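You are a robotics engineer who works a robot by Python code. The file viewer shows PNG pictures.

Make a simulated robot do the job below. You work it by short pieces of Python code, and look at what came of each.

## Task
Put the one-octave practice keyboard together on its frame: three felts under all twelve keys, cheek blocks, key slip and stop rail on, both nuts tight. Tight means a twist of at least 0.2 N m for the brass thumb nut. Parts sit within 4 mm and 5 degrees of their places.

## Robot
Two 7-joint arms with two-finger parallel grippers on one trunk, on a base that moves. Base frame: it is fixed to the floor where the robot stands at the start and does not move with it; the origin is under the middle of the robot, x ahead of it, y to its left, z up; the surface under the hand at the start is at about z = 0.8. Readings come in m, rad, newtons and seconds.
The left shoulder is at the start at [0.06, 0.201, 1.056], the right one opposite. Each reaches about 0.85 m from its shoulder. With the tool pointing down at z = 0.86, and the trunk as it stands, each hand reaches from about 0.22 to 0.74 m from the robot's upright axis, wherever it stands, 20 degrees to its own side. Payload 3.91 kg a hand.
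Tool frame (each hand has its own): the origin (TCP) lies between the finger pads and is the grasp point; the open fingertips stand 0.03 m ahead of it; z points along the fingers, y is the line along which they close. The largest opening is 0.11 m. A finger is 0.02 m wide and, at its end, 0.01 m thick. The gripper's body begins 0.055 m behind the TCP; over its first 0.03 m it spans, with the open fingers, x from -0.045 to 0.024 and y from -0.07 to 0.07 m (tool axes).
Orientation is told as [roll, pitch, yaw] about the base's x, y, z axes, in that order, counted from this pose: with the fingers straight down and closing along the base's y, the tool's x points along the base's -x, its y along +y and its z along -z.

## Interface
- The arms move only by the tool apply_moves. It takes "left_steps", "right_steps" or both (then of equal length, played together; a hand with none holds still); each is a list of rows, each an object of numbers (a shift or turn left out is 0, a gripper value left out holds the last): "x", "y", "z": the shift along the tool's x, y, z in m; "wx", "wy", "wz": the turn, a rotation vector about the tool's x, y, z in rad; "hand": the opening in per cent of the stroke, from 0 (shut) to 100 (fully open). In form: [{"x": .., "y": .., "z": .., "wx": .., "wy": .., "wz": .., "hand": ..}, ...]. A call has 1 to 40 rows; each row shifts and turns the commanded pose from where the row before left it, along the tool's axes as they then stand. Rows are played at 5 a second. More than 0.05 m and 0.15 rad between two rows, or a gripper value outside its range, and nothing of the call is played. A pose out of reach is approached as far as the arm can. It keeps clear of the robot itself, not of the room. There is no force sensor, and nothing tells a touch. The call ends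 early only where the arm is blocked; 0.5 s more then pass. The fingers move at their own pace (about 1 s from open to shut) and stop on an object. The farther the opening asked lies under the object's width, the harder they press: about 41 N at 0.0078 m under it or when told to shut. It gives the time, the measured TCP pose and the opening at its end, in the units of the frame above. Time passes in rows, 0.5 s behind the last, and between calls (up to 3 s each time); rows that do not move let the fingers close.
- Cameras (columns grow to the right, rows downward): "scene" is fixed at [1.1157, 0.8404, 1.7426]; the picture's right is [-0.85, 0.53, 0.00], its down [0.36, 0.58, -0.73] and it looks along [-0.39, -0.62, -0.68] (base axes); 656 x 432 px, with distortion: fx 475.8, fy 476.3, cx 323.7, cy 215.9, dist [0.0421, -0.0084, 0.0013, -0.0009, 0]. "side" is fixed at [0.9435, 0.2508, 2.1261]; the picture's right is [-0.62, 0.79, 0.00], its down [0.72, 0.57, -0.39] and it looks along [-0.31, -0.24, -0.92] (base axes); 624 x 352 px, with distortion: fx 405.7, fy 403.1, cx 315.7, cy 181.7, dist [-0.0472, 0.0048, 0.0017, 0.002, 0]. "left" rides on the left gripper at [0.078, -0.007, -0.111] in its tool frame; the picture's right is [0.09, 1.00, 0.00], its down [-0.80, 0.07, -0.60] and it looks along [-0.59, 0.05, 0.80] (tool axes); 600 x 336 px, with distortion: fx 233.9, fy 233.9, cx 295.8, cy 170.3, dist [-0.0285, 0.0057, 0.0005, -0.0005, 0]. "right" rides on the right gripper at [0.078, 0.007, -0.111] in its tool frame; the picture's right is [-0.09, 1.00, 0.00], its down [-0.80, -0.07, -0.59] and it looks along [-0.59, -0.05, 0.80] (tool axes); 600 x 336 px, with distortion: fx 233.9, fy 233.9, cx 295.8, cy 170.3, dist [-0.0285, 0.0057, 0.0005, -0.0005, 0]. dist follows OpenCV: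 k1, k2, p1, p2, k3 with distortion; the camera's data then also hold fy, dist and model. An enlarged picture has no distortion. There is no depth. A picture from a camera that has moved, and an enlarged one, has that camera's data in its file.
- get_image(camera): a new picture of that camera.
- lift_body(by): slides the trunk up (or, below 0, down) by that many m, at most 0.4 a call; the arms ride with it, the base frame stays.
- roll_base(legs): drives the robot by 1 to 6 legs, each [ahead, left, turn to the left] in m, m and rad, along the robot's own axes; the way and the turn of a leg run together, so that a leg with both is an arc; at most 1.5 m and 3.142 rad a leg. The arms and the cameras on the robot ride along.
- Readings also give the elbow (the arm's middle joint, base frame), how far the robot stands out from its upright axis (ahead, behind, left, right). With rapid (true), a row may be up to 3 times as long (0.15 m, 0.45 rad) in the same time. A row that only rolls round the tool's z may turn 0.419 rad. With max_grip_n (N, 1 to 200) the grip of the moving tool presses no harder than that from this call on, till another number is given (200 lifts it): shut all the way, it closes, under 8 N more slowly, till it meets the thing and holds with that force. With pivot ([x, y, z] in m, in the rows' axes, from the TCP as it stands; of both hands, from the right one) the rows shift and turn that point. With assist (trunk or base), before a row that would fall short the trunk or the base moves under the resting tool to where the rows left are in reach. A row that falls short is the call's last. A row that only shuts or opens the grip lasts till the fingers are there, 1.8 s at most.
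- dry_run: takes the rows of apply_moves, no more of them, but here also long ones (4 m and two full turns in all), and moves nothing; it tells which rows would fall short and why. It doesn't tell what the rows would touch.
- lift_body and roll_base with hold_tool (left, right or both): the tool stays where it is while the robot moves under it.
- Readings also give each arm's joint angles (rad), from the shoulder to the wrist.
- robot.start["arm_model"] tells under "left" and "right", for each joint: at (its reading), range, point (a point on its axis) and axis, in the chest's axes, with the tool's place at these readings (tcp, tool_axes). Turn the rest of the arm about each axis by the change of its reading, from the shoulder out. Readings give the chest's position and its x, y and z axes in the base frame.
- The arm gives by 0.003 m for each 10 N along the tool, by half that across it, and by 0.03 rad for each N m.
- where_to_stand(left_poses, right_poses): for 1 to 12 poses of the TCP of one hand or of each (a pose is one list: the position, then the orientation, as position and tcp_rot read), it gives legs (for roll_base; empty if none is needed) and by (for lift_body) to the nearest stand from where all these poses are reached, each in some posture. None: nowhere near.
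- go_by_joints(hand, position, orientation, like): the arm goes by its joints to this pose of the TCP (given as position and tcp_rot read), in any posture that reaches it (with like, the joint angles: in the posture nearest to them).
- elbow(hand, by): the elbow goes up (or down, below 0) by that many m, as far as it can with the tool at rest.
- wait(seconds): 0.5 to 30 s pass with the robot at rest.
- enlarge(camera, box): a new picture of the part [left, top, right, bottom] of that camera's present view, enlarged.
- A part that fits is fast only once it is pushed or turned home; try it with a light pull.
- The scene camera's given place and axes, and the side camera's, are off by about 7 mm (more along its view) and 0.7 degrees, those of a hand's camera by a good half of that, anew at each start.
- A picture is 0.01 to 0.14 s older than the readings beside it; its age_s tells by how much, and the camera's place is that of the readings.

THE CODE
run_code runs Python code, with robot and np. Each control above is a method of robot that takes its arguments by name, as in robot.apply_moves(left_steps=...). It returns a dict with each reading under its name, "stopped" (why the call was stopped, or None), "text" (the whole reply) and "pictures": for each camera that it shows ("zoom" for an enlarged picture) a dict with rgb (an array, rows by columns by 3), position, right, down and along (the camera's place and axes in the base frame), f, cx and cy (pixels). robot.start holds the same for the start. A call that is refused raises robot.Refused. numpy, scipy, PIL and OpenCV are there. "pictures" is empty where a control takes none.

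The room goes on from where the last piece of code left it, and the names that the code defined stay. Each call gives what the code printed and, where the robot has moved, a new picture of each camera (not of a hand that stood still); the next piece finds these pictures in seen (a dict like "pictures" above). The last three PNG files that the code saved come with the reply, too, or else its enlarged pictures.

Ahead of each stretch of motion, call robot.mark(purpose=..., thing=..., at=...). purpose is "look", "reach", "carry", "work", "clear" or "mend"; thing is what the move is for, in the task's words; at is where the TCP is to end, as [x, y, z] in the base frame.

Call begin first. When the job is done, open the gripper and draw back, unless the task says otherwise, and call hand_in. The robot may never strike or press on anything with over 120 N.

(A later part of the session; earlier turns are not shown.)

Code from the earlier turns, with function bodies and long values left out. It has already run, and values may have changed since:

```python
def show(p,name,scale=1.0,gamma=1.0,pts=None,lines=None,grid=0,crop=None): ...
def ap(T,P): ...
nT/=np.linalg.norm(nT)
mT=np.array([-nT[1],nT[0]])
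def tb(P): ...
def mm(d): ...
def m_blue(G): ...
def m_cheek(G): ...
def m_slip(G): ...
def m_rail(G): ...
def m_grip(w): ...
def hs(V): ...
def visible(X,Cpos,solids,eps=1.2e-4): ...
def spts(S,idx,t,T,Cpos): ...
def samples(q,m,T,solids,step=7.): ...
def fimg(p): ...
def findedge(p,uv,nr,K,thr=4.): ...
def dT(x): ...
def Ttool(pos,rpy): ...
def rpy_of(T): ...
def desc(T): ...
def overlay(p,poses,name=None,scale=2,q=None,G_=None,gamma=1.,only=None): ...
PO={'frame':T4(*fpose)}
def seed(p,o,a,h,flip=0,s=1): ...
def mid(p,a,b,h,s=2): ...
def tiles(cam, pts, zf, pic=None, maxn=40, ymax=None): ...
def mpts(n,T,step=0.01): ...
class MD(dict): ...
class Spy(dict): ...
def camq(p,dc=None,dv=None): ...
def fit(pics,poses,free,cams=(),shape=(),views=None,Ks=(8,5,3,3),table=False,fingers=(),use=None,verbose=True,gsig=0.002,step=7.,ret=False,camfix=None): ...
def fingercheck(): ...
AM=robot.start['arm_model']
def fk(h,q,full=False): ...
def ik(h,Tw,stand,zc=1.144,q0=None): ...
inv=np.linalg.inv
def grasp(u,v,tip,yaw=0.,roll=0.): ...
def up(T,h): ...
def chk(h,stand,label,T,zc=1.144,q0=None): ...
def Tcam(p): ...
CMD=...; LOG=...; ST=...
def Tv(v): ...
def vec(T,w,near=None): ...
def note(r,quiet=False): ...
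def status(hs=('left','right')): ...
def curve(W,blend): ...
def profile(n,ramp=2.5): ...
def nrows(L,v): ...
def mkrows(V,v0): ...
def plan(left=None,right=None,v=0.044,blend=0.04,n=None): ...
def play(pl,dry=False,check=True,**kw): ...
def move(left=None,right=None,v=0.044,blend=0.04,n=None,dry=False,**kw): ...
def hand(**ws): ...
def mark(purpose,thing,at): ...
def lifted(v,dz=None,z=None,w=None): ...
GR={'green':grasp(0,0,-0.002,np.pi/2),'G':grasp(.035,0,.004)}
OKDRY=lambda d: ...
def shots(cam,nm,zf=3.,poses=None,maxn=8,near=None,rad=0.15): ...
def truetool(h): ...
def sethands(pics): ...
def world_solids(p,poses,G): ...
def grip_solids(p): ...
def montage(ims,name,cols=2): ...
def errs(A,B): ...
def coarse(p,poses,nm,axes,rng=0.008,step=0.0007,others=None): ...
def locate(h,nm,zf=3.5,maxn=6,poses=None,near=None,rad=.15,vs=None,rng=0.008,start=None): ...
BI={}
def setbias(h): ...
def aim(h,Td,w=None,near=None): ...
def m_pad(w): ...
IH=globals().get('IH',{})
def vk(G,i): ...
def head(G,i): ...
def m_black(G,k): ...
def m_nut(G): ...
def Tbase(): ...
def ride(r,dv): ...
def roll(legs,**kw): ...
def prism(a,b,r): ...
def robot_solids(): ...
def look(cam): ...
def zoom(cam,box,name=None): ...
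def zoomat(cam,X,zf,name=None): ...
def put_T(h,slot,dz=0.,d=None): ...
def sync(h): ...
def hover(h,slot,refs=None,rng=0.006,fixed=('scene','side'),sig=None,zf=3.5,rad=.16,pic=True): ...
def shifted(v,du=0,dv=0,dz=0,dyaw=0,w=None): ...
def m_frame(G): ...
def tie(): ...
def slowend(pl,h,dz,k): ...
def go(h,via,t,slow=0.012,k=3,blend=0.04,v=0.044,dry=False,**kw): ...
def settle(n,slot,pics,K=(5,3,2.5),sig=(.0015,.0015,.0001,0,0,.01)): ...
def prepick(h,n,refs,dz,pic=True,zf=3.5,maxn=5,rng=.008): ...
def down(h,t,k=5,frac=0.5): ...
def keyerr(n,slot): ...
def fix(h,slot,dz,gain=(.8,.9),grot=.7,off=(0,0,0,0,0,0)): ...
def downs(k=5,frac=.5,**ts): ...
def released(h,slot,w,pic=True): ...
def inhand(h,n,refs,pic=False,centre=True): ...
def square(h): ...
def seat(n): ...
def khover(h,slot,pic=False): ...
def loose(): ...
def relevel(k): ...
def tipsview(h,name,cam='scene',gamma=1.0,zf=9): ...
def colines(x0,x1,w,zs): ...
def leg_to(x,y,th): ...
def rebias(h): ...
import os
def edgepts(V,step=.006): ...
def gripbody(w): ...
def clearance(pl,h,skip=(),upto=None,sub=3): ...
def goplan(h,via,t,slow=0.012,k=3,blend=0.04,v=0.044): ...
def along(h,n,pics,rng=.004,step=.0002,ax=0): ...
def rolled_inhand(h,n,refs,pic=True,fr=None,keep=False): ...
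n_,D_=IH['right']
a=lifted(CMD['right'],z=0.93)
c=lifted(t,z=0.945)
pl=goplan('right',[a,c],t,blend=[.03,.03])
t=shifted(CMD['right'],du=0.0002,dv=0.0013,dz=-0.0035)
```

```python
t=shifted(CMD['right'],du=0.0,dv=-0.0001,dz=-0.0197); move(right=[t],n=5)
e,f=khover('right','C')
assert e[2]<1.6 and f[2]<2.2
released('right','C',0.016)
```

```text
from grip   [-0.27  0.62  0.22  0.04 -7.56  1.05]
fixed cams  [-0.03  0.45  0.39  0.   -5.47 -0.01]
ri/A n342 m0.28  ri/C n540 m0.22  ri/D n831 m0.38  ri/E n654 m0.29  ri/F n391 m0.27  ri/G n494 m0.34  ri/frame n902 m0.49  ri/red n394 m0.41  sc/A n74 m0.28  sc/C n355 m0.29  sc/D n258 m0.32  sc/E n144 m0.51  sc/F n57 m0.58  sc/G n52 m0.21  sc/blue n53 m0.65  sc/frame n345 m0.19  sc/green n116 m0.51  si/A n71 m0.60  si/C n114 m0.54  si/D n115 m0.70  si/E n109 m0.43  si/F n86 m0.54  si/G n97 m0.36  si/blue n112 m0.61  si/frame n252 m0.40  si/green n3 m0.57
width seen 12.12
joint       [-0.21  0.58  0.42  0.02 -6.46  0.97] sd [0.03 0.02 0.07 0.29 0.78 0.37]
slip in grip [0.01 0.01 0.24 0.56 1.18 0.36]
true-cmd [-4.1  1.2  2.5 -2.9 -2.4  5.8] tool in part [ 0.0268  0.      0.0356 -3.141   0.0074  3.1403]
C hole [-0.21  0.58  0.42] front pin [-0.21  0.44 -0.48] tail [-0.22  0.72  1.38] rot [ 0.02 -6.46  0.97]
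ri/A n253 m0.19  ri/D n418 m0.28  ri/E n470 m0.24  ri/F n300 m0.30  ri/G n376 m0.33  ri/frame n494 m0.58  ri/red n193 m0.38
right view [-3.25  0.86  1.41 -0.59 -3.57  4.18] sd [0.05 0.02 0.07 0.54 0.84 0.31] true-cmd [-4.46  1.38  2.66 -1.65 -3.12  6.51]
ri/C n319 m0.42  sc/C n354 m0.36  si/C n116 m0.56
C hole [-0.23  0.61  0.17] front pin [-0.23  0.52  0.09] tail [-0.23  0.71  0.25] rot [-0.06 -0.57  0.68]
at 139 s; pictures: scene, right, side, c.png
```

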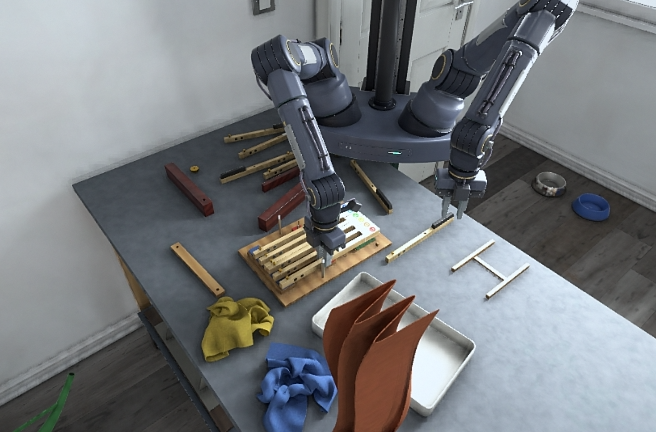

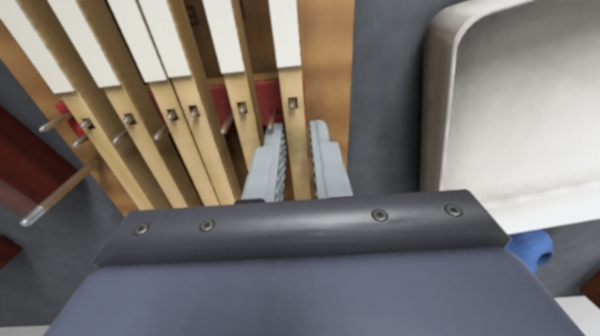

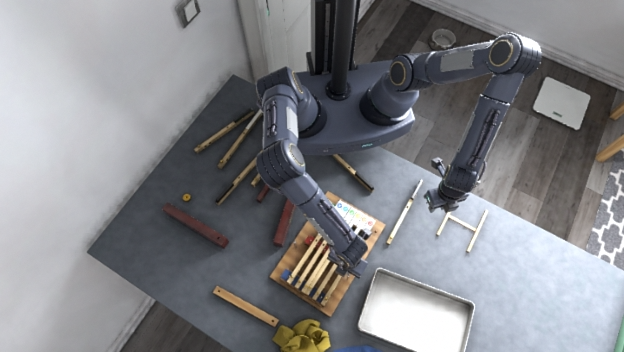

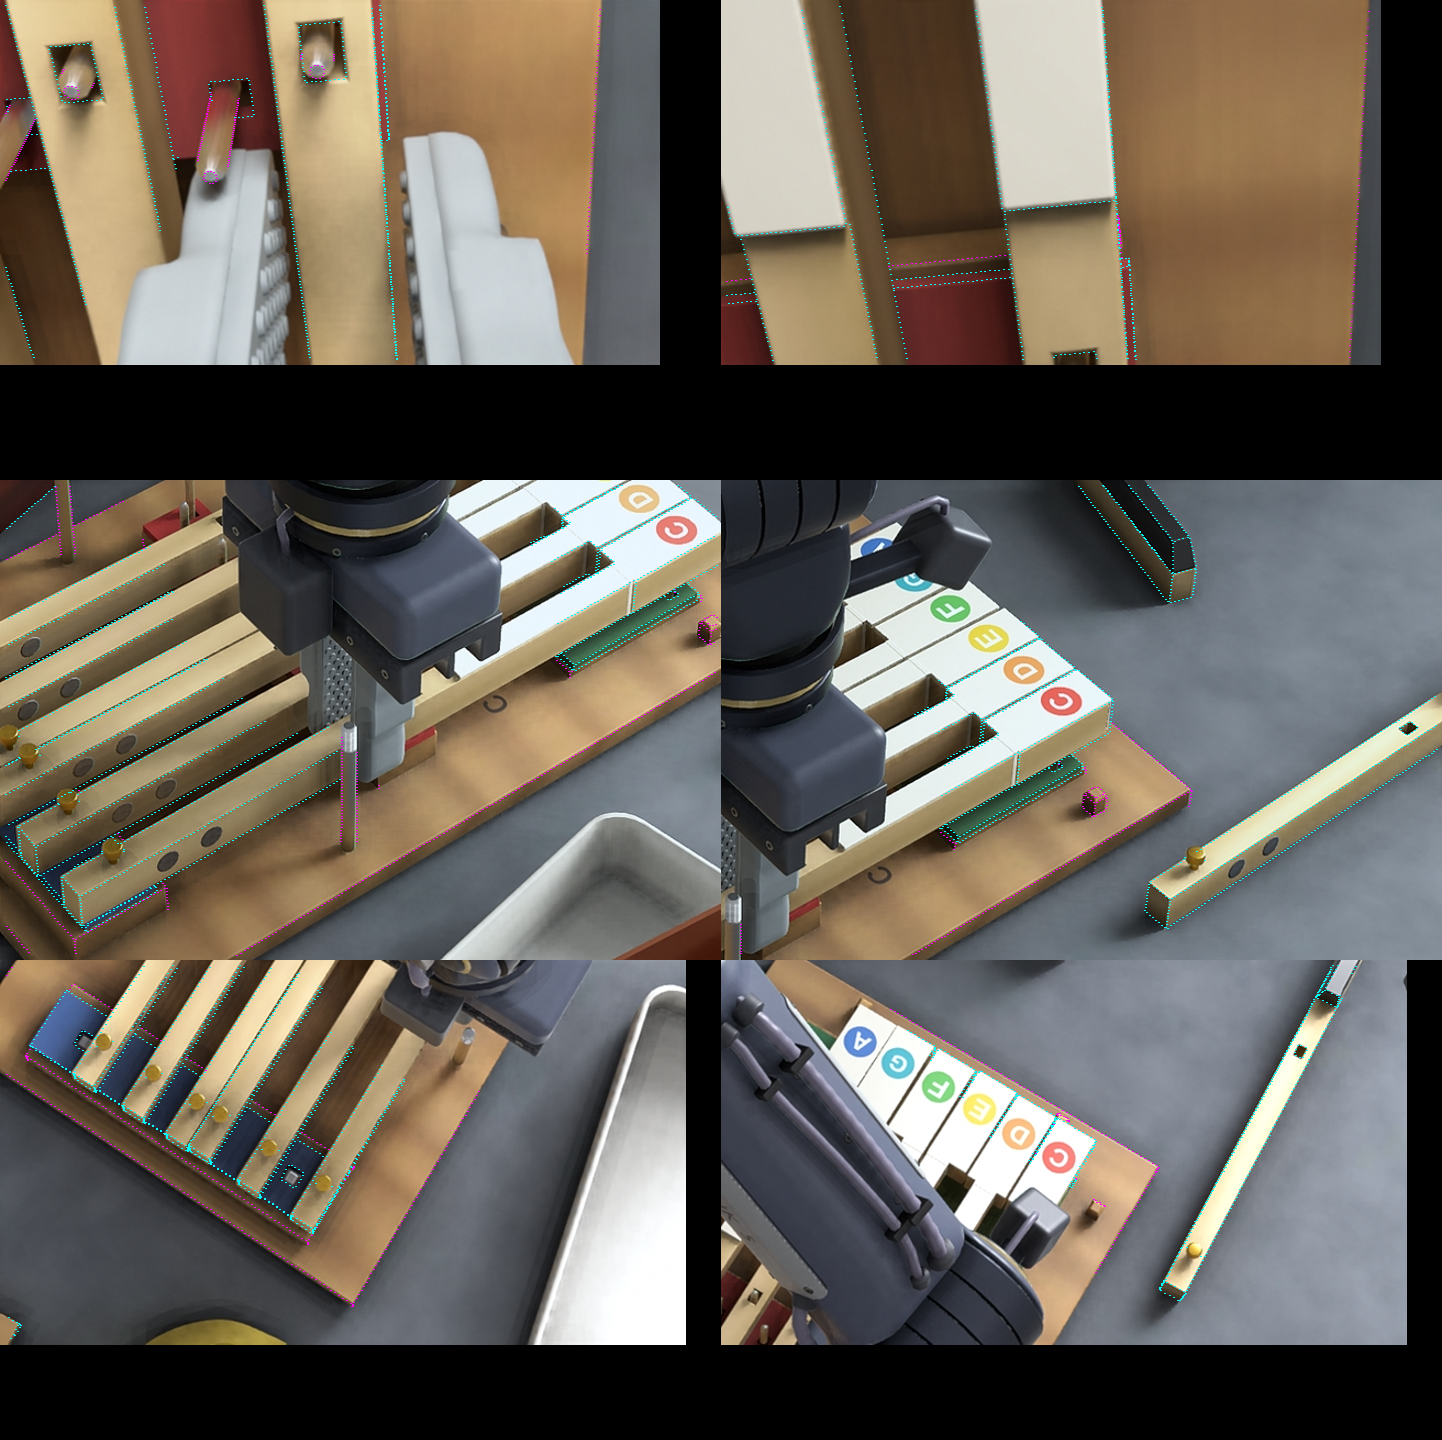

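```python
print(nT,mT,[ (k,desc(PO[k])[[0,1,5]]) for k in ('B','k1','k2','k3','k4','k5','cheek1','cheek2','slip','rail','nut1','nut2')])
print([ (round(l[0],1),{h:np.round(v[:3],3).tolist() for h,v in l[1].items()}) for l in LOG][-1])
gb=grasp(-.045,0,.0205); gw=grasp(.0285,0,.006)
q0={h:np.array(AM[h]['at']) for h in AM}
for stand,zc in (((0.07,0,0),1.144),((0.04,0,0),1.10),((0.08,-0.04,0.1),1.144)):
    print(stand,zc,tb([stand[0],stand[1],0]))
    chk('right',stand,'B',PO['B']@gw,zc); chk('right',stand,'putB',PO['frame']@seat('B')@gw,zc)
    for k in ('k2','k3','k4','k5'): chk('right',stand,k,PO[k]@gb,zc)
    for k in ('k1','k2'): chk('left',stand,k,PO[k]@gb,zc)
    for h in AM: chk(h,stand,'putC#',PO['frame']@seat('C#')@gb,zc); chk(h,stand,'putA#',PO['frame']@seat('A#')@gb,zc)
```

```text
[0.9913 0.1318] [-0.1318  0.9913] [('B', array([ 0.5038, -0.4303,  0.1356])), ('k1', array([0.377 , 0.2069, 0.1281])), ('k2', array([ 0.3787, -0.0387, -1.7249])), ('k3', array([ 0.4935, -0.2838,  0.1154])), ('k4', array([ 0.6497, -0.3208, -3.1243])), ('k5', array([ 0.5225, -0.4957, -0.1881])), ('cheek1', array([ 0.544 , -0.1413, -2.7498])), ('cheek2', array([ 0.8588, -0.2163,  1.7022])), ('slip', array([ 0.5929, -0.2228, -1.4177])), ('rail', array([ 0.9639, -0.0122,  0.1882])), ('nut1', array([ 0.3686, -0.2515,  2.5866])), ('nut2', array([ 0.8172, -0.4179,  2.6018]))]
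(139.3, {'right': [0.686, 0.163, 0.863]})
(0.07, 0, 0) 1.144 [[ 0.0694 -0.0092]]
right B            err 0.000 dist 0.462 yaw    8 q [ 0.64  0.9   0.14  1.51 -0.7   0.66 -0.16] elbow [ 0.34 -0.42  1.29]
right putB         err 0.000 dist 0.609 yaw    5 q [-0.23  1.49  0.22  0.67 -0.62  1.16  0.47] elbow [ 0.46 -0.14  1.2 ]
right k2           err 0.000 dist 0.330 yaw  -99 q [-0.69  1.1  -0.13  2.04 -0.65  0.27  2.99] elbow [ 0.36 -0.07  1.36]
right k3           err 0.000 dist 0.332 yaw    7 q [ 0.43  0.78  0.11  2.03 -1.13  0.45  0.59] elbow [ 0.34 -0.38  1.34]
right k4           err 0.000 dist 0.578 yaw -179 q [ 0.15  1.22 -0.22  0.9  -0.16  0.95  2.99] elbow [ 0.44 -0.29  1.24]
right k5           err 0.000 dist 0.452 yaw  -11 q [ 0.8   0.8   0.14  1.57 -0.63  0.64 -0.04] elbow [ 0.3  -0.45  1.31]
left  k1           err 0.000 dist 0.204 yaw    7 q [-0.26  0.91 -0.42  2.45  0.13 -0.18 -0.01] elbow [0.39 0.21 1.36]
left  k2           err 0.000 dist 0.323 yaw  -99 q [-0.7   1.09 -0.17  2.06 -0.58  0.24 -0.54] elbow [0.36 0.07 1.36]
left  putC#        err 0.000 dist 0.499 yaw    5 q [-0.14  1.07 -0.11  1.37 -0.36  0.76  0.45] elbow [0.42 0.22 1.31]
left  putA#        err 0.000 dist 0.539 yaw    5 q [-0.33  1.23 -0.09  1.17 -0.33  0.87  0.62] elbow [0.43 0.14 1.29]
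right putC#        err 0.000 dist 0.604 yaw    5 q [-0.46  1.52  0.23  0.73 -0.6   1.15  0.72] elbow [ 0.43 -0.06  1.21]
right putA#        err 0.000 dist 0.554 yaw    5 q [-0.25  1.31  0.22  1.08 -0.66  0.99  0.66] elbow [ 0.44 -0.16  1.25]
(0.04, 0, 0) 1.1 [[ 0.0397 -0.0053]]
right B            err 0.000 dist 0.489 yaw    8 q [ 0.6   0.86  0.17  1.43 -0.63  0.79 -0.2 ] elbow [ 0.31 -0.41  1.26]
right putB         err 0.000 dist 0.637 yaw    5 q [-0.27  1.55  0.23  0.38 -0.58  1.36  0.36] elbow [ 0.42 -0.12  1.14]
right k2           err 0.000 dist 0.354 yaw  -99 q [-0.52  0.97  0.05  1.98 -0.75  0.5   2.99] elbow [ 0.34 -0.14  1.33]
right k3           err 0.000 dist 0.361 yaw    7 q [ 0.39  0.69  0.15  1.96 -0.88  0.58  0.37] elbow [ 0.3  -0.37  1.32]
right k4           err 0.000 dist 0.608 yaw -179 q [ 0.15  1.24 -0.19  0.71 -0.18  1.13  2.99] elbow [ 0.41 -0.28  1.19]
right k5           err 0.000 dist 0.475 yaw  -11 q [ 0.75  0.75  0.16  1.49 -0.57  0.77 -0.06] elbow [ 0.27 -0.43  1.28]
left  k1           err 0.000 dist 0.234 yaw    7 q [-0.31  0.71 -0.42  2.4  -0.79  0.11  0.9 ] elbow [0.31 0.23 1.37]
left  k2           err 0.000 dist 0.347 yaw  -99 q [-0.62  0.95 -0.11  2.01 -0.52  0.42 -0.67] elbow [0.32 0.12 1.34]
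left  putC#        err 0.000 dist 0.529 yaw    5 q [-0.15  1.05 -0.11  1.24 -0.33  0.92  0.4 ] elbow [0.39 0.22 1.27]
left  putA#        err 0.000 dist 0.567 yaw    5 q [-0.34  1.22 -0.08  1.02 -0.3   1.03  0.57] elbow [0.4  0.14 1.25]
right putC#        err 0.000 dist 0.629 yaw    5 q [-0.49  1.55  0.24  0.51 -0.56  1.32  0.63] elbow [ 0.4  -0.06  1.16]
right putA#        err 0.000 dist 0.582 yaw    5 q [-0.26  1.3   0.23  0.92 -0.61  1.14  0.57] elbow [ 0.41 -0.15  1.22]
(0.08, -0.04, 0.1) 1.144 [[ 0.074  -0.0502]]
right B            err 0.000 dist 0.420 yaw    8 q [ 0.7   0.82  0.12  1.69 -0.76  0.55 -0.03] elbow [ 0.37 -0.44  1.31]
right putB         err 0.000 dist 0.595 yaw    5 q [-0.19  1.43  0.22  0.8  -0.63  1.1   0.58] elbow [ 0.48 -0.16  1.21]
right k2           err 0.000 dist 0.330 yaw  -99 q [-0.76  1.11 -0.17  2.04 -0.5   0.25  2.99] elbow [ 0.36 -0.07  1.36]
right k3           err 0.000 dist 0.296 yaw    7 q [ 0.47  0.75  0.12  2.15 -1.34  0.42  0.89] elbow [ 0.38 -0.4   1.34]
right k4           err 0.000 dist 0.543 yaw -179 q [ 0.39  1.11  0.18  1.12 -0.64  0.91 -2.97] elbow [ 0.45 -0.37  1.25]
right k5           err 0.000 dist 0.408 yaw  -11 q [ 0.88  0.72  0.12  1.75 -0.68  0.52  0.05] elbow [ 0.32 -0.47  1.33]
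left  k1           err 0.000 dist 0.217 yaw    7 q [-0.23  0.89 -0.45  2.41  0.04 -0.13 -0.07] elbow [0.37 0.21 1.36]
left  k2           err 0.000 dist 0.312 yaw  -99 q [-0.71  1.08 -0.2   2.1  -0.59  0.21 -0.64] elbow [0.36 0.06 1.36]
left  putC#        err 0.000 dist 0.507 yaw    5 q [-0.16  1.1  -0.11  1.34 -0.36  0.78  0.37] elbow [0.41 0.2  1.31]
left  putA#        err 0.000 dist 0.538 yaw    5 q [-0.36  1.24 -0.09  1.17 -0.33  0.87  0.56] elbow [0.42 0.13 1.29]
right putC#        err 0.000 dist 0.600 yaw    5 q [-0.44  1.5   0.23  0.77 -0.6   1.14  0.81] elbow [ 0.45 -0.08  1.22]
right putA#        err 0.000 dist 0.542 yaw    5 q [-0.22  1.27  0.22  1.15 -0.68  0.96  0.76] elbow [ 0.47 -0.17  1.26]
at 139 s; pictures: none, as the robot has not moved
```

```python
a=lifted(CMD['right'],z=0.945)
mark('clear','key C',a); move(right=[a],n=4)
S3=(0.058,-0.03,0.08); leg=leg_to(*S3); print(leg)
GR['B']=grasp(.0275,0,.006)
mark('reach','key B',PO['B']@GR['B']@np.array([0,0,0,1]))
r=roll([leg]); status()
for h in ('left','right'): rebias(h)
```

```text
[-0.1088, 0.2309, -0.7503]
left at [ 0.4751  0.2215  0.9742  0.004  -0.005   0.181   0.0259] minus cmd (mm,mrad) [ 4.8  3.1 -1.2  4.  -5.   2.7] q [0.208, 0.578, 0.246, 1.918, -0.719, 0.794, 0.651] elbow [0.271, 0.3195, 1.4011]
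right at [ 0.6139 -0.0727  0.9471  0.001  -0.013  -0.658   0.0163] minus cmd (mm,mrad) [-2.2  1.7  1.7 -1.4 -1.5  5.5] q [-0.08, 0.998, 0.246, 1.379, -0.689, 0.977, 1.41] elbow [0.4185, -0.2455, 1.3235]
t 143.2 chest [0.0613, -0.0322, 1.1456] base [0.059, -0.0333, 0.081]
left bias from the reading [ 4.8  3.1 -1.2  4.  -5.   2.7]
right bias from the reading [-2.2  1.7  1.7 -1.4 -1.5  5.5]
at 143 s; pictures: scene, right, left, side
```

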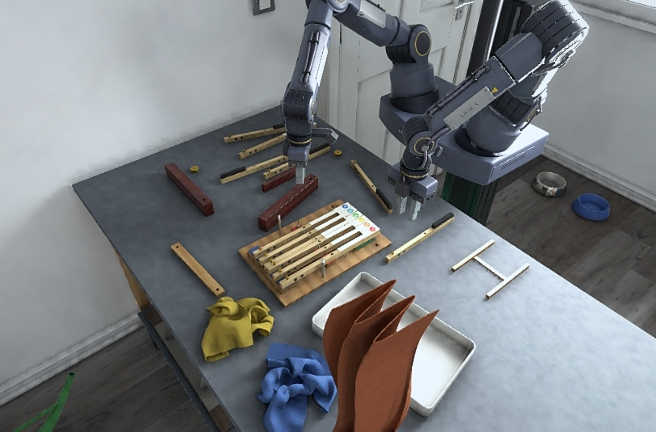

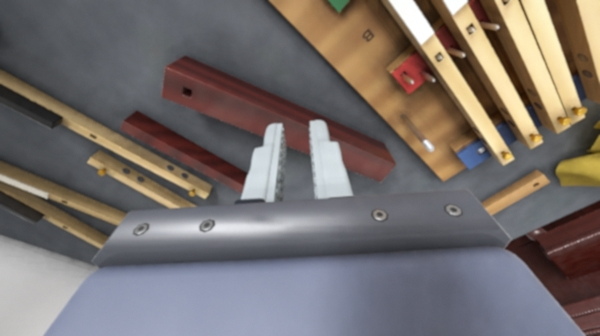

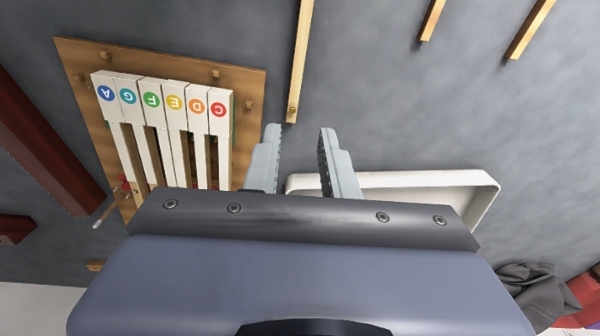

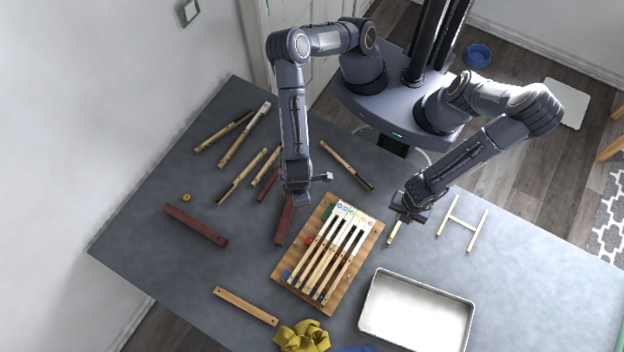

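```python
for k in ('k1','k2','k3','k5'): GR[k]=grasp(-.045,0,.0205)
BI['right']=np.array([0.5,1.0,2.0,-1,5,5])*1e-3; BI['left']=np.array([3.0,2.5,0.5,2,2,4])*1e-3
tr=aim('right',up(PO['B']@GR['B'],0.026),w=0.028); tl=aim('left',up(PO['k1']@GR['k1'],0.022),w=0.026)
pl=slowend(plan(right=[lifted(tr,z=0.915),lifted(tr,.008)],left=[lifted(tl,z=0.92),lifted(tl,.008)],blend=.05),'both',.008,2)
clearance(pl,'right'); clearance(pl,'left'); d=play(pl,dry=True)
d=robot.dry_run(left_steps=mkrows(list(pl['left'])+[lifted(tl,-.023)],CMD['left'])); print(d['text'])
chk('left',(0.0613,-0.0322,0.081),'k1',PO['k1']@GR['k1'],q0=ST['left_joint angles'])
p=zoomat('side',[0.24,0.17,0.93],3); show(camq(p),'a.png',2,lines=[ap(Tbase(),[[.19,-.235,-.16],[.19,.235,-.16],[-.11,.235,-.16]]),ap(Tv(tl),[[.105,-.035,-.07],[.105,.035,-.07],[.02,.035,-.07]])])
```

```text
14 rows; gaps: hand-B 14.5 @14.0
14 rows; gaps: hand-chest -7.2 @12.0; hand-k1 11.0 @14.0
14 rows; every row is in reach
every row is in reach
left  k1           err 0.000 dist 0.231 yaw    7 q [ 0.38  0.84  0.23  2.37 -1.81  0.53  1.63] elbow [0.32 0.36 1.32]
at 143 s; pictures: scene, side, a.png
```

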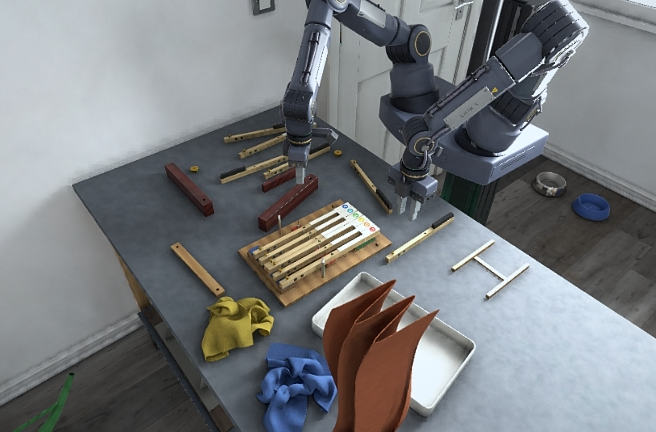

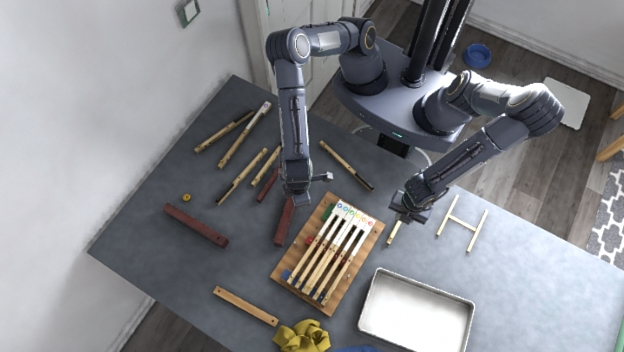

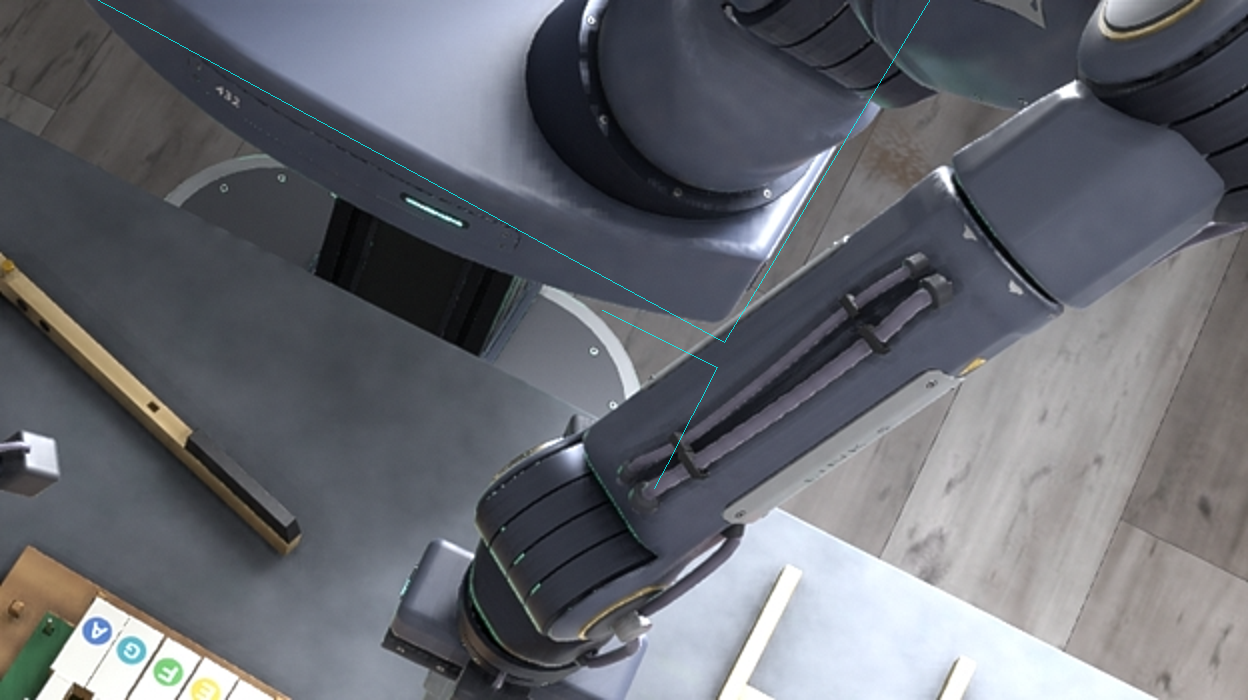

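```python
src=open('lib20.py').read().replace("Model.R4(-.11,.19,-.235,.235,-.24)+Model.R4(-.11,.19,-.235,.235,-.10)","[(x,s*y,z) for x,y in ((-.11,.235),(.15,.235),(.18,.13),(.192,.04)) for s in (1,-1) for z in (-.24,-.10)]")
open('lib20.py','w').write(src); exec(src)
mark('reach','key B and a black key',aim('right',PO['B']@GR['B']))
play(pl); status()
T=prepick('right','B',['k5','k4','k3'],0.026,rng=.01); os.replace('a.png','b.png')
T=prepick('left','k1',['frame'],0.022,rng=.01)
```

```text
left at [ 0.3328  0.2005  0.8688  0.005  -0.005   0.126   0.0259] minus cmd (mm,mrad) [ 3.5  1.8 -2.7  7.  -3.   1.9] q [-0.044, 0.757, -0.206, 2.388, -1.738, 0.215, 1.681] elbow [0.329, 0.2663, 1.3806]
right at [ 0.5312 -0.4287  0.8589  0.005  -0.002   0.135   0.028 ] minus cmd (mm,mrad) [ 0.6 -1.1 -0.6  4.   3.   4.4] q [0.792, 0.822, 0.321, 1.618, -0.855, 0.71, 0.012] elbow [0.3255, -0.4564, 1.3036]
t 147.0 chest [0.0606, -0.0341, 1.1461] base [0.059, -0.0334, 0.081]
ri/B n586 m0.50  ri/k3 n122 m0.26  ri/k4 n136 m0.24  ri/k5 n391 m0.30
part moved [ 0.08  0.13  0.08  0.    0.   -0.84] tool vs wanted [ 0.62  0.04  2.84 -4.83 -3.06  2.9 ] true-cmd [-0.1  1.1 -0.8  3.8  1.9  1.3]
Traceback (most recent call last):
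  File "code108", line 6, in <module>
    T=prepick('left','k1',['frame'],0.022,rng=.01)
ValueError: need at least one array to concatenate
at 147 s; pictures: scene, right, left, side, b.png
```

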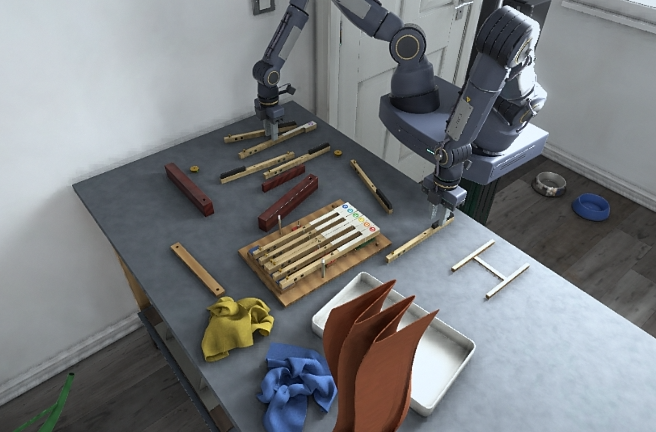

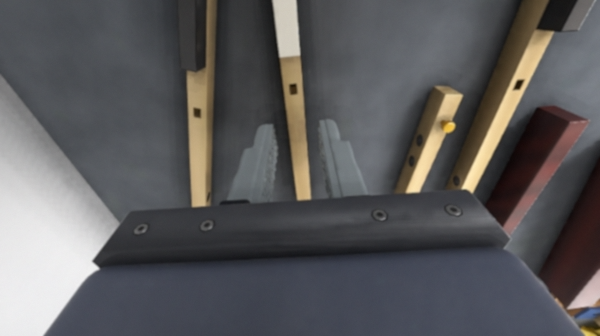

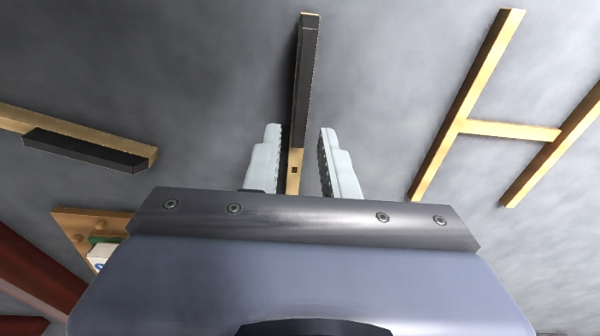

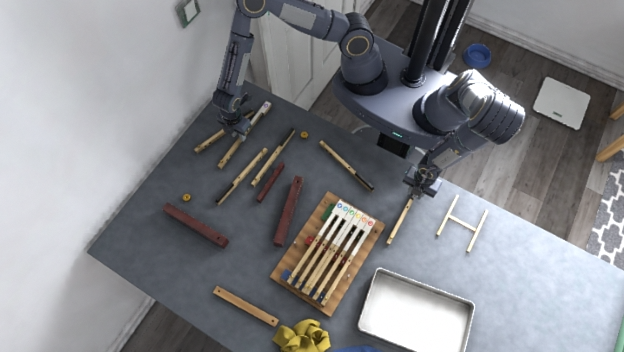

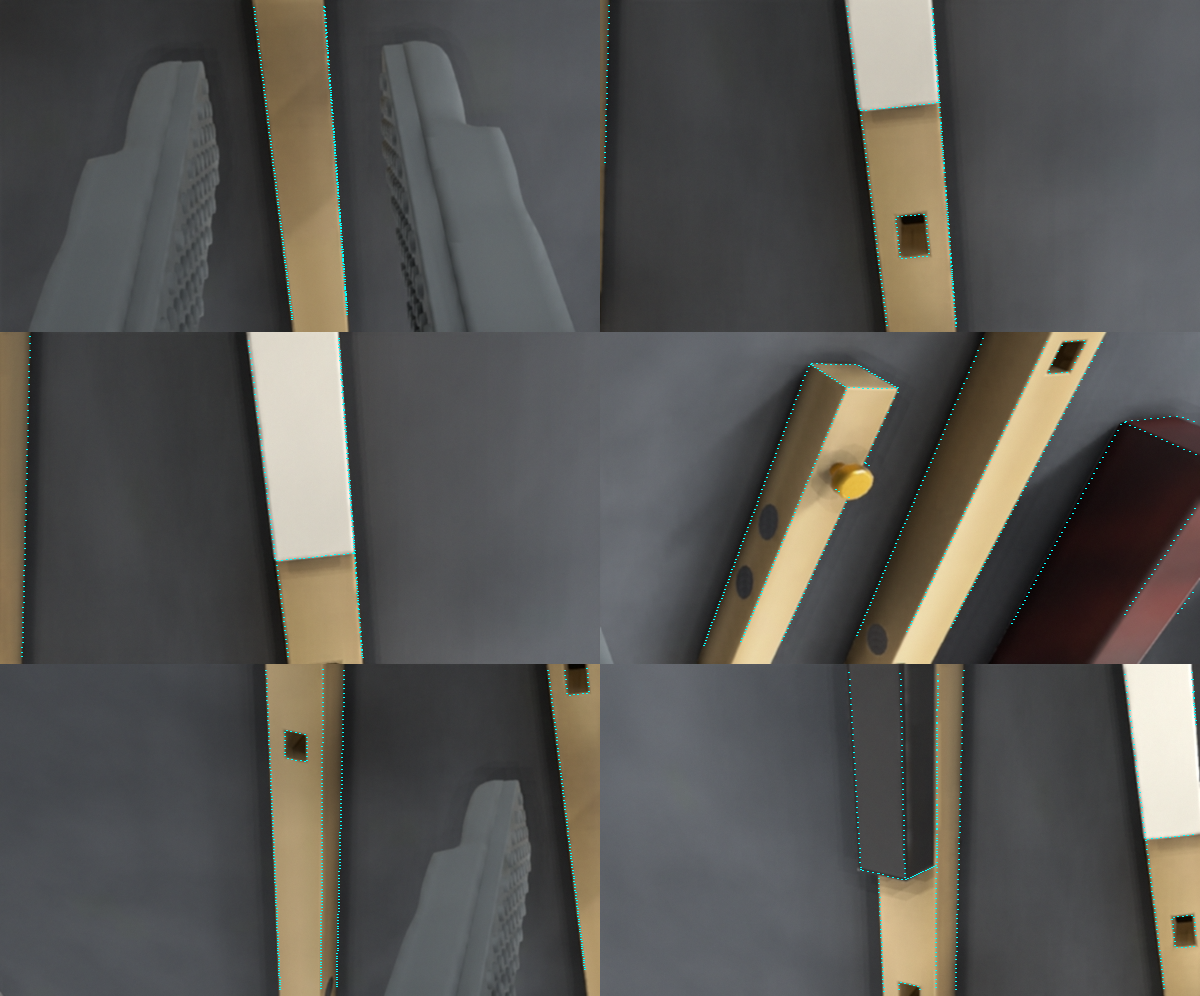

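```python
T=prepick('left','k1',['k2'],0.022,rng=.008)
tipsview('left','b.png')
```

```text
le/k1 n847 m0.56  le/k2 n245 m0.47
part moved [ 0.02 -0.01  0.06  0.    0.    1.4 ] tool vs wanted [-0.17 -0.07  3.53 -4.25 -3.83  2.55] true-cmd [ 3.2  2.4 -3.   6.3 -1.8  2.8]
at 147 s; pictures: a.png, b.png
```

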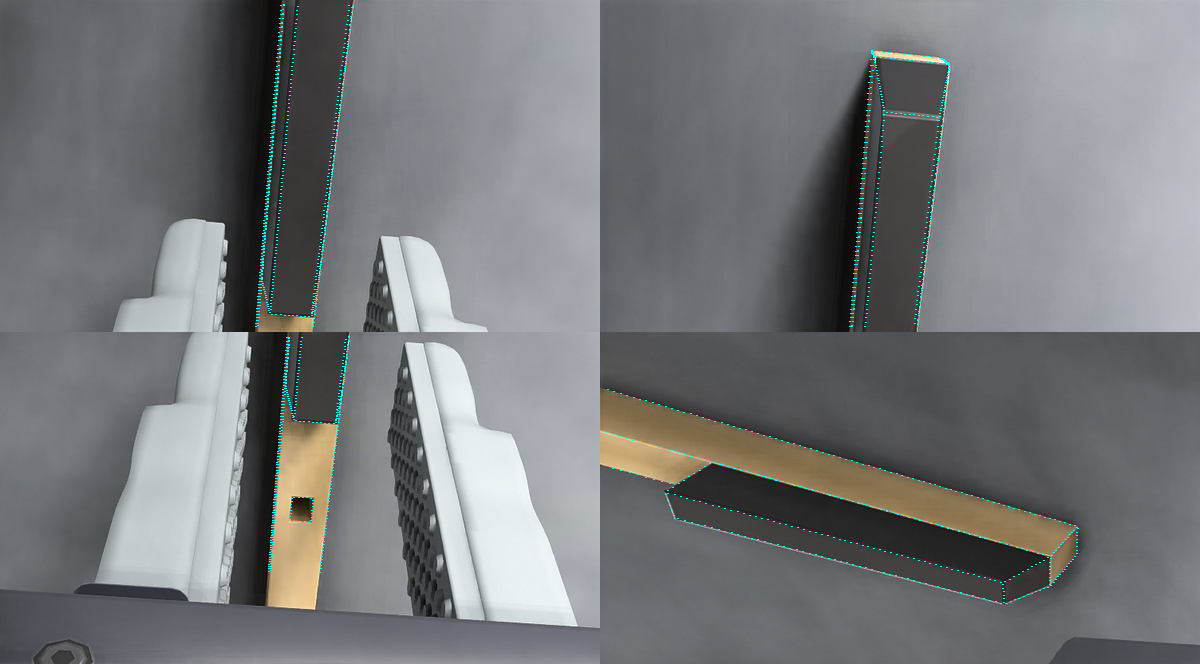

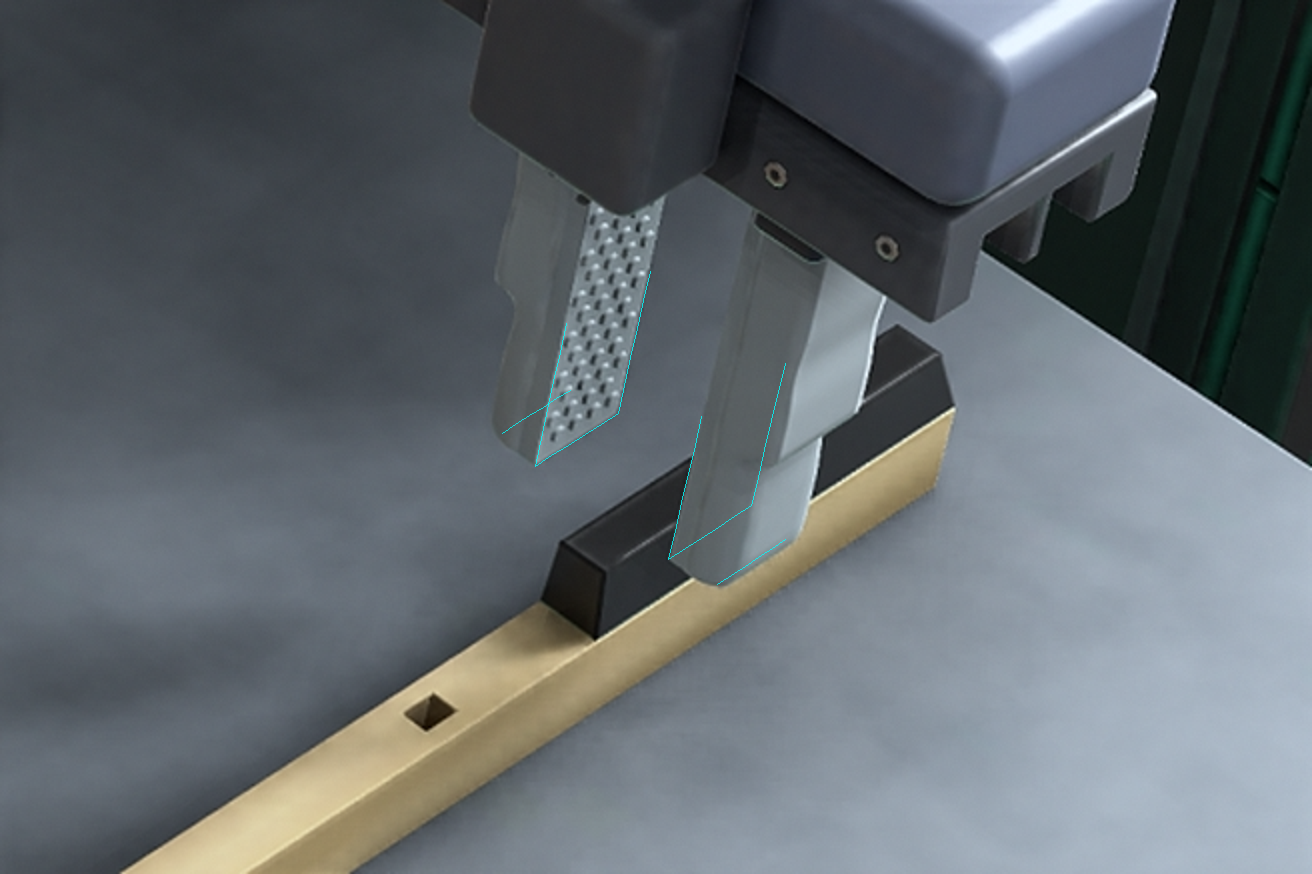

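```python
tr=aim('right',up(PO['B']@GR['B'],-0.0007)); tl=aim('left',up(PO['k1']@GR['k1'],-0.0007))
downs(k=5,right=tr,left=tl)
T=prepick('right','B',['k5','k4','k3'],0.,rng=.003,pic=False)
T=prepick('left','k1',['k2'],0.,rng=.003)
tipsview('left','b.png')
```

```text
ri/B n479 m0.40  ri/k3 n110 m0.39  ri/k4 n118 m0.27  ri/k5 n319 m0.46
part moved [-0.08 -0.07  0.03  0.    0.    0.92] tool vs wanted [-0.86  1.81  0.51  5.97 -1.25  4.11] true-cmd [ 0.5  2.9 -0.5 -2.1  0.7 -1.9]
le/k1 n897 m0.48  le/k2 n186 m0.46
part moved [-0.06  0.07  0.04  0.    0.   -0.25] tool vs wanted [-1.64 -0.23  0.24 -4.82 -3.4   1.65] true-cmd [ 4.8  2.4 -2.5 11.1 -5.2  0.9]
at 149 s; pictures: scene, right, left, side, a.png, b.png
```

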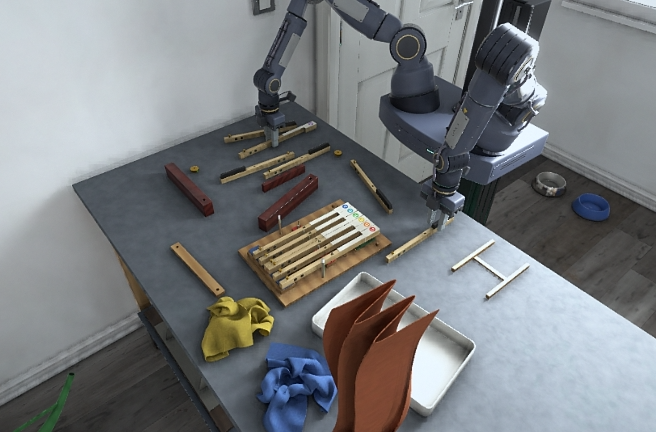

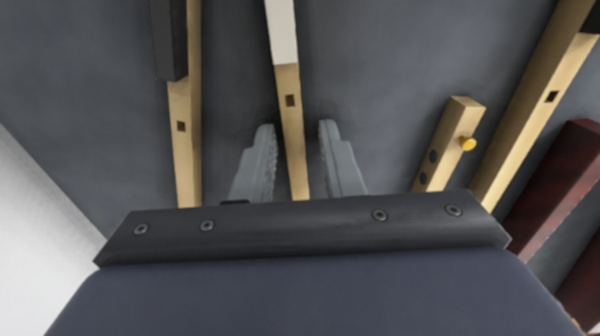

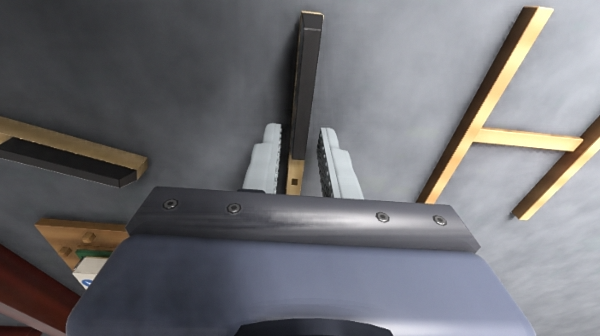

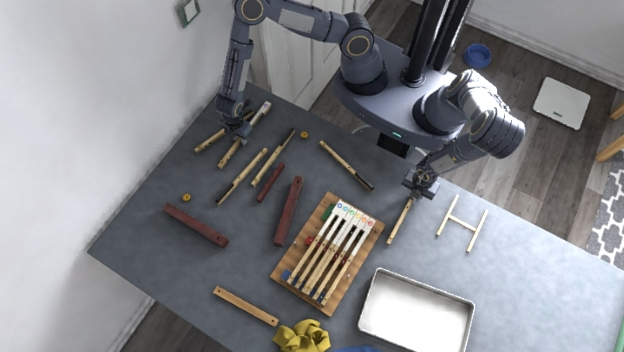

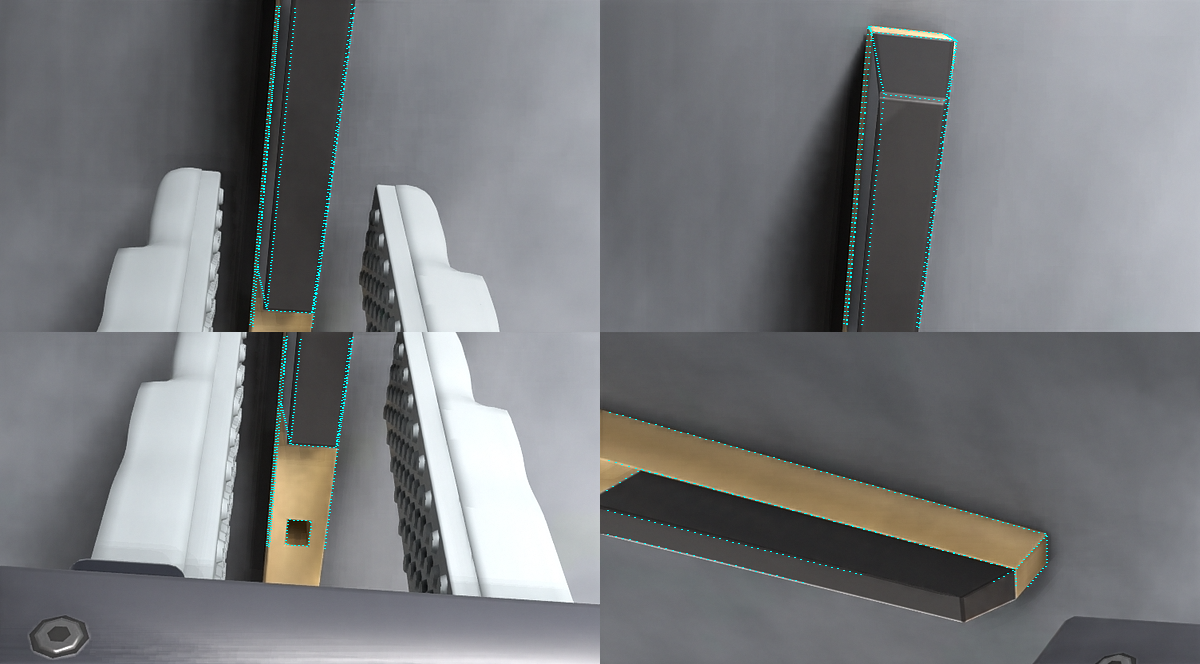

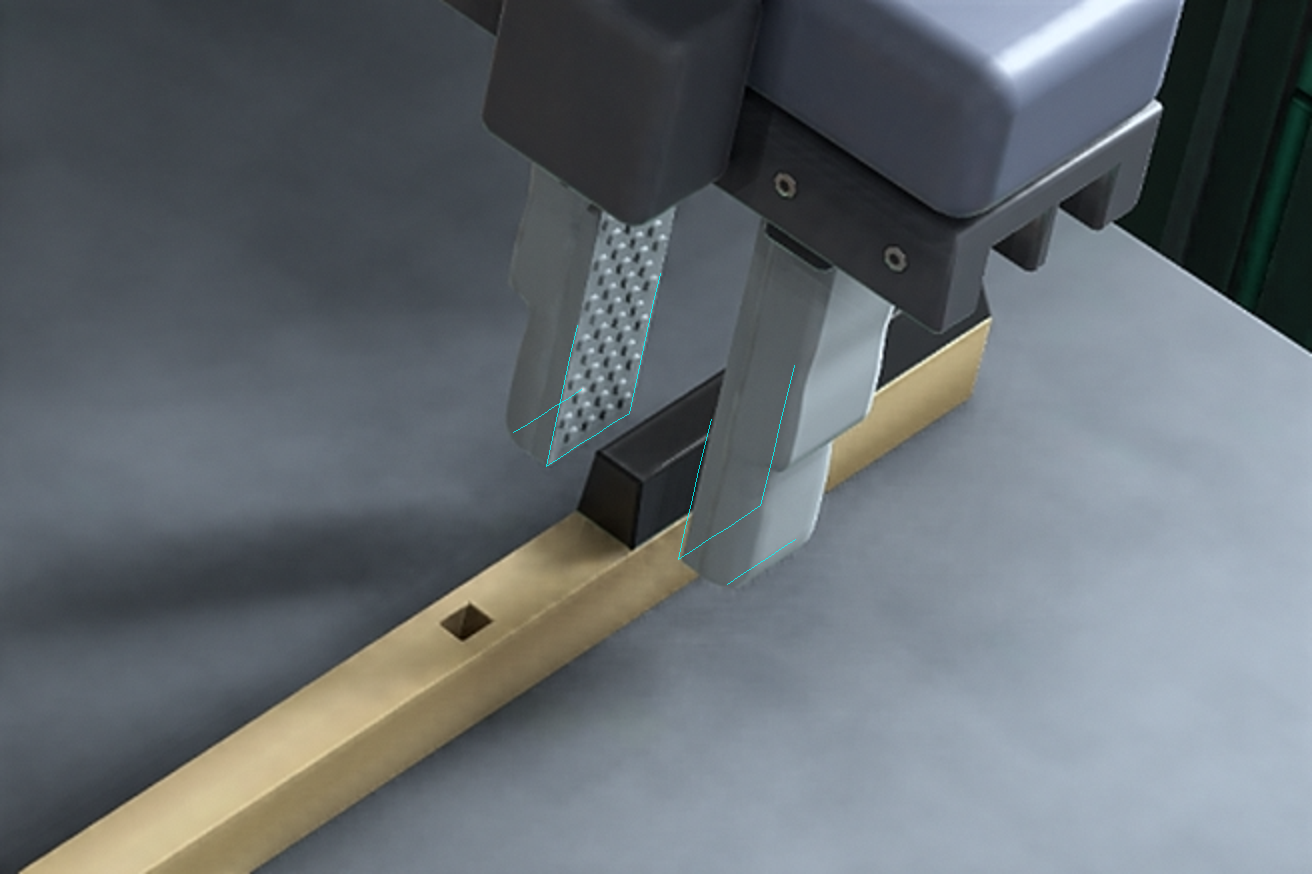

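```python
hand(right=0.0,left=0.0,max_grip_n=35); status()
rolled_inhand('right','B',['k5','k4','k3'],keep=True,fr=[.001,.001,.0002,.003,.002,.02]); square('right'); os.replace('c.png','b.png')
rolled_inhand('left','k1',['k2'],keep=True,fr=[.001,.001,.0004,.02,.003,.02])
```

```text
left at [ 0.3352  0.2003  0.8502 -0.002  -0.003   0.131   0.0098] minus cmd (mm,mrad) [ 6.   1.6 -2.2  4.3 -4.8  4.3] q [0.07, 0.822, -0.117, 2.363, -1.923, 0.276, 1.834] elbow [0.3409, 0.2862, 1.3557]
right at [ 0.5326 -0.4268  0.8374 -0.002   0.001   0.141   0.0111] minus cmd (mm,mrad) [1.4 0.7 1.7 1.8 2.9 7.5] q [0.771, 0.878, 0.284, 1.599, -0.89, 0.67, 0.038] elbow [0.3375, -0.4588, 1.29]
t 150.1 chest [0.0606, -0.034, 1.146] base [0.059, -0.0334, 0.081]
along 1.734723475976807e-18
ri/B n412 m0.50  ri/k3 n110 m0.44  ri/k4 n117 m0.26  ri/k5 n174 m0.65  sc/B n251 m0.23  sc/k3 n277 m0.49  sc/k4 n225 m0.36  sc/k5 n140 m0.68  si/B n205 m0.26  si/k3 n226 m0.43  si/k4 n90 m0.37  si/k5 n94 m0.81
right B grip 0.0111 tool vs planned grasp [-0.74  0.18  0.31  7.14 -0.93  2.  ] true-cmd [ 0.5  3.  -0.3  0.4  1.8  4.2] part [ 0.5037 -0.4285  0.7997  0.0037  0.0007  0.1398]
along -0.0005999999999999985
le/k1 n781 m0.41  le/k2 n192 m0.43  sc/k1 n212 m0.36  sc/k2 n44 m0.88  si/k1 n145 m0.19
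left k1 grip 0.0098 tool vs planned grasp [-1.72  0.97  0.57 20.32 -4.87  2.45] true-cmd [ 4.7  3.  -2.7  3.  -3.7  4.8] part [0.3766 0.2073 0.7996 0.017  0.0029 0.1339]
at 150 s; pictures: scene, right, left, side, c.png
```

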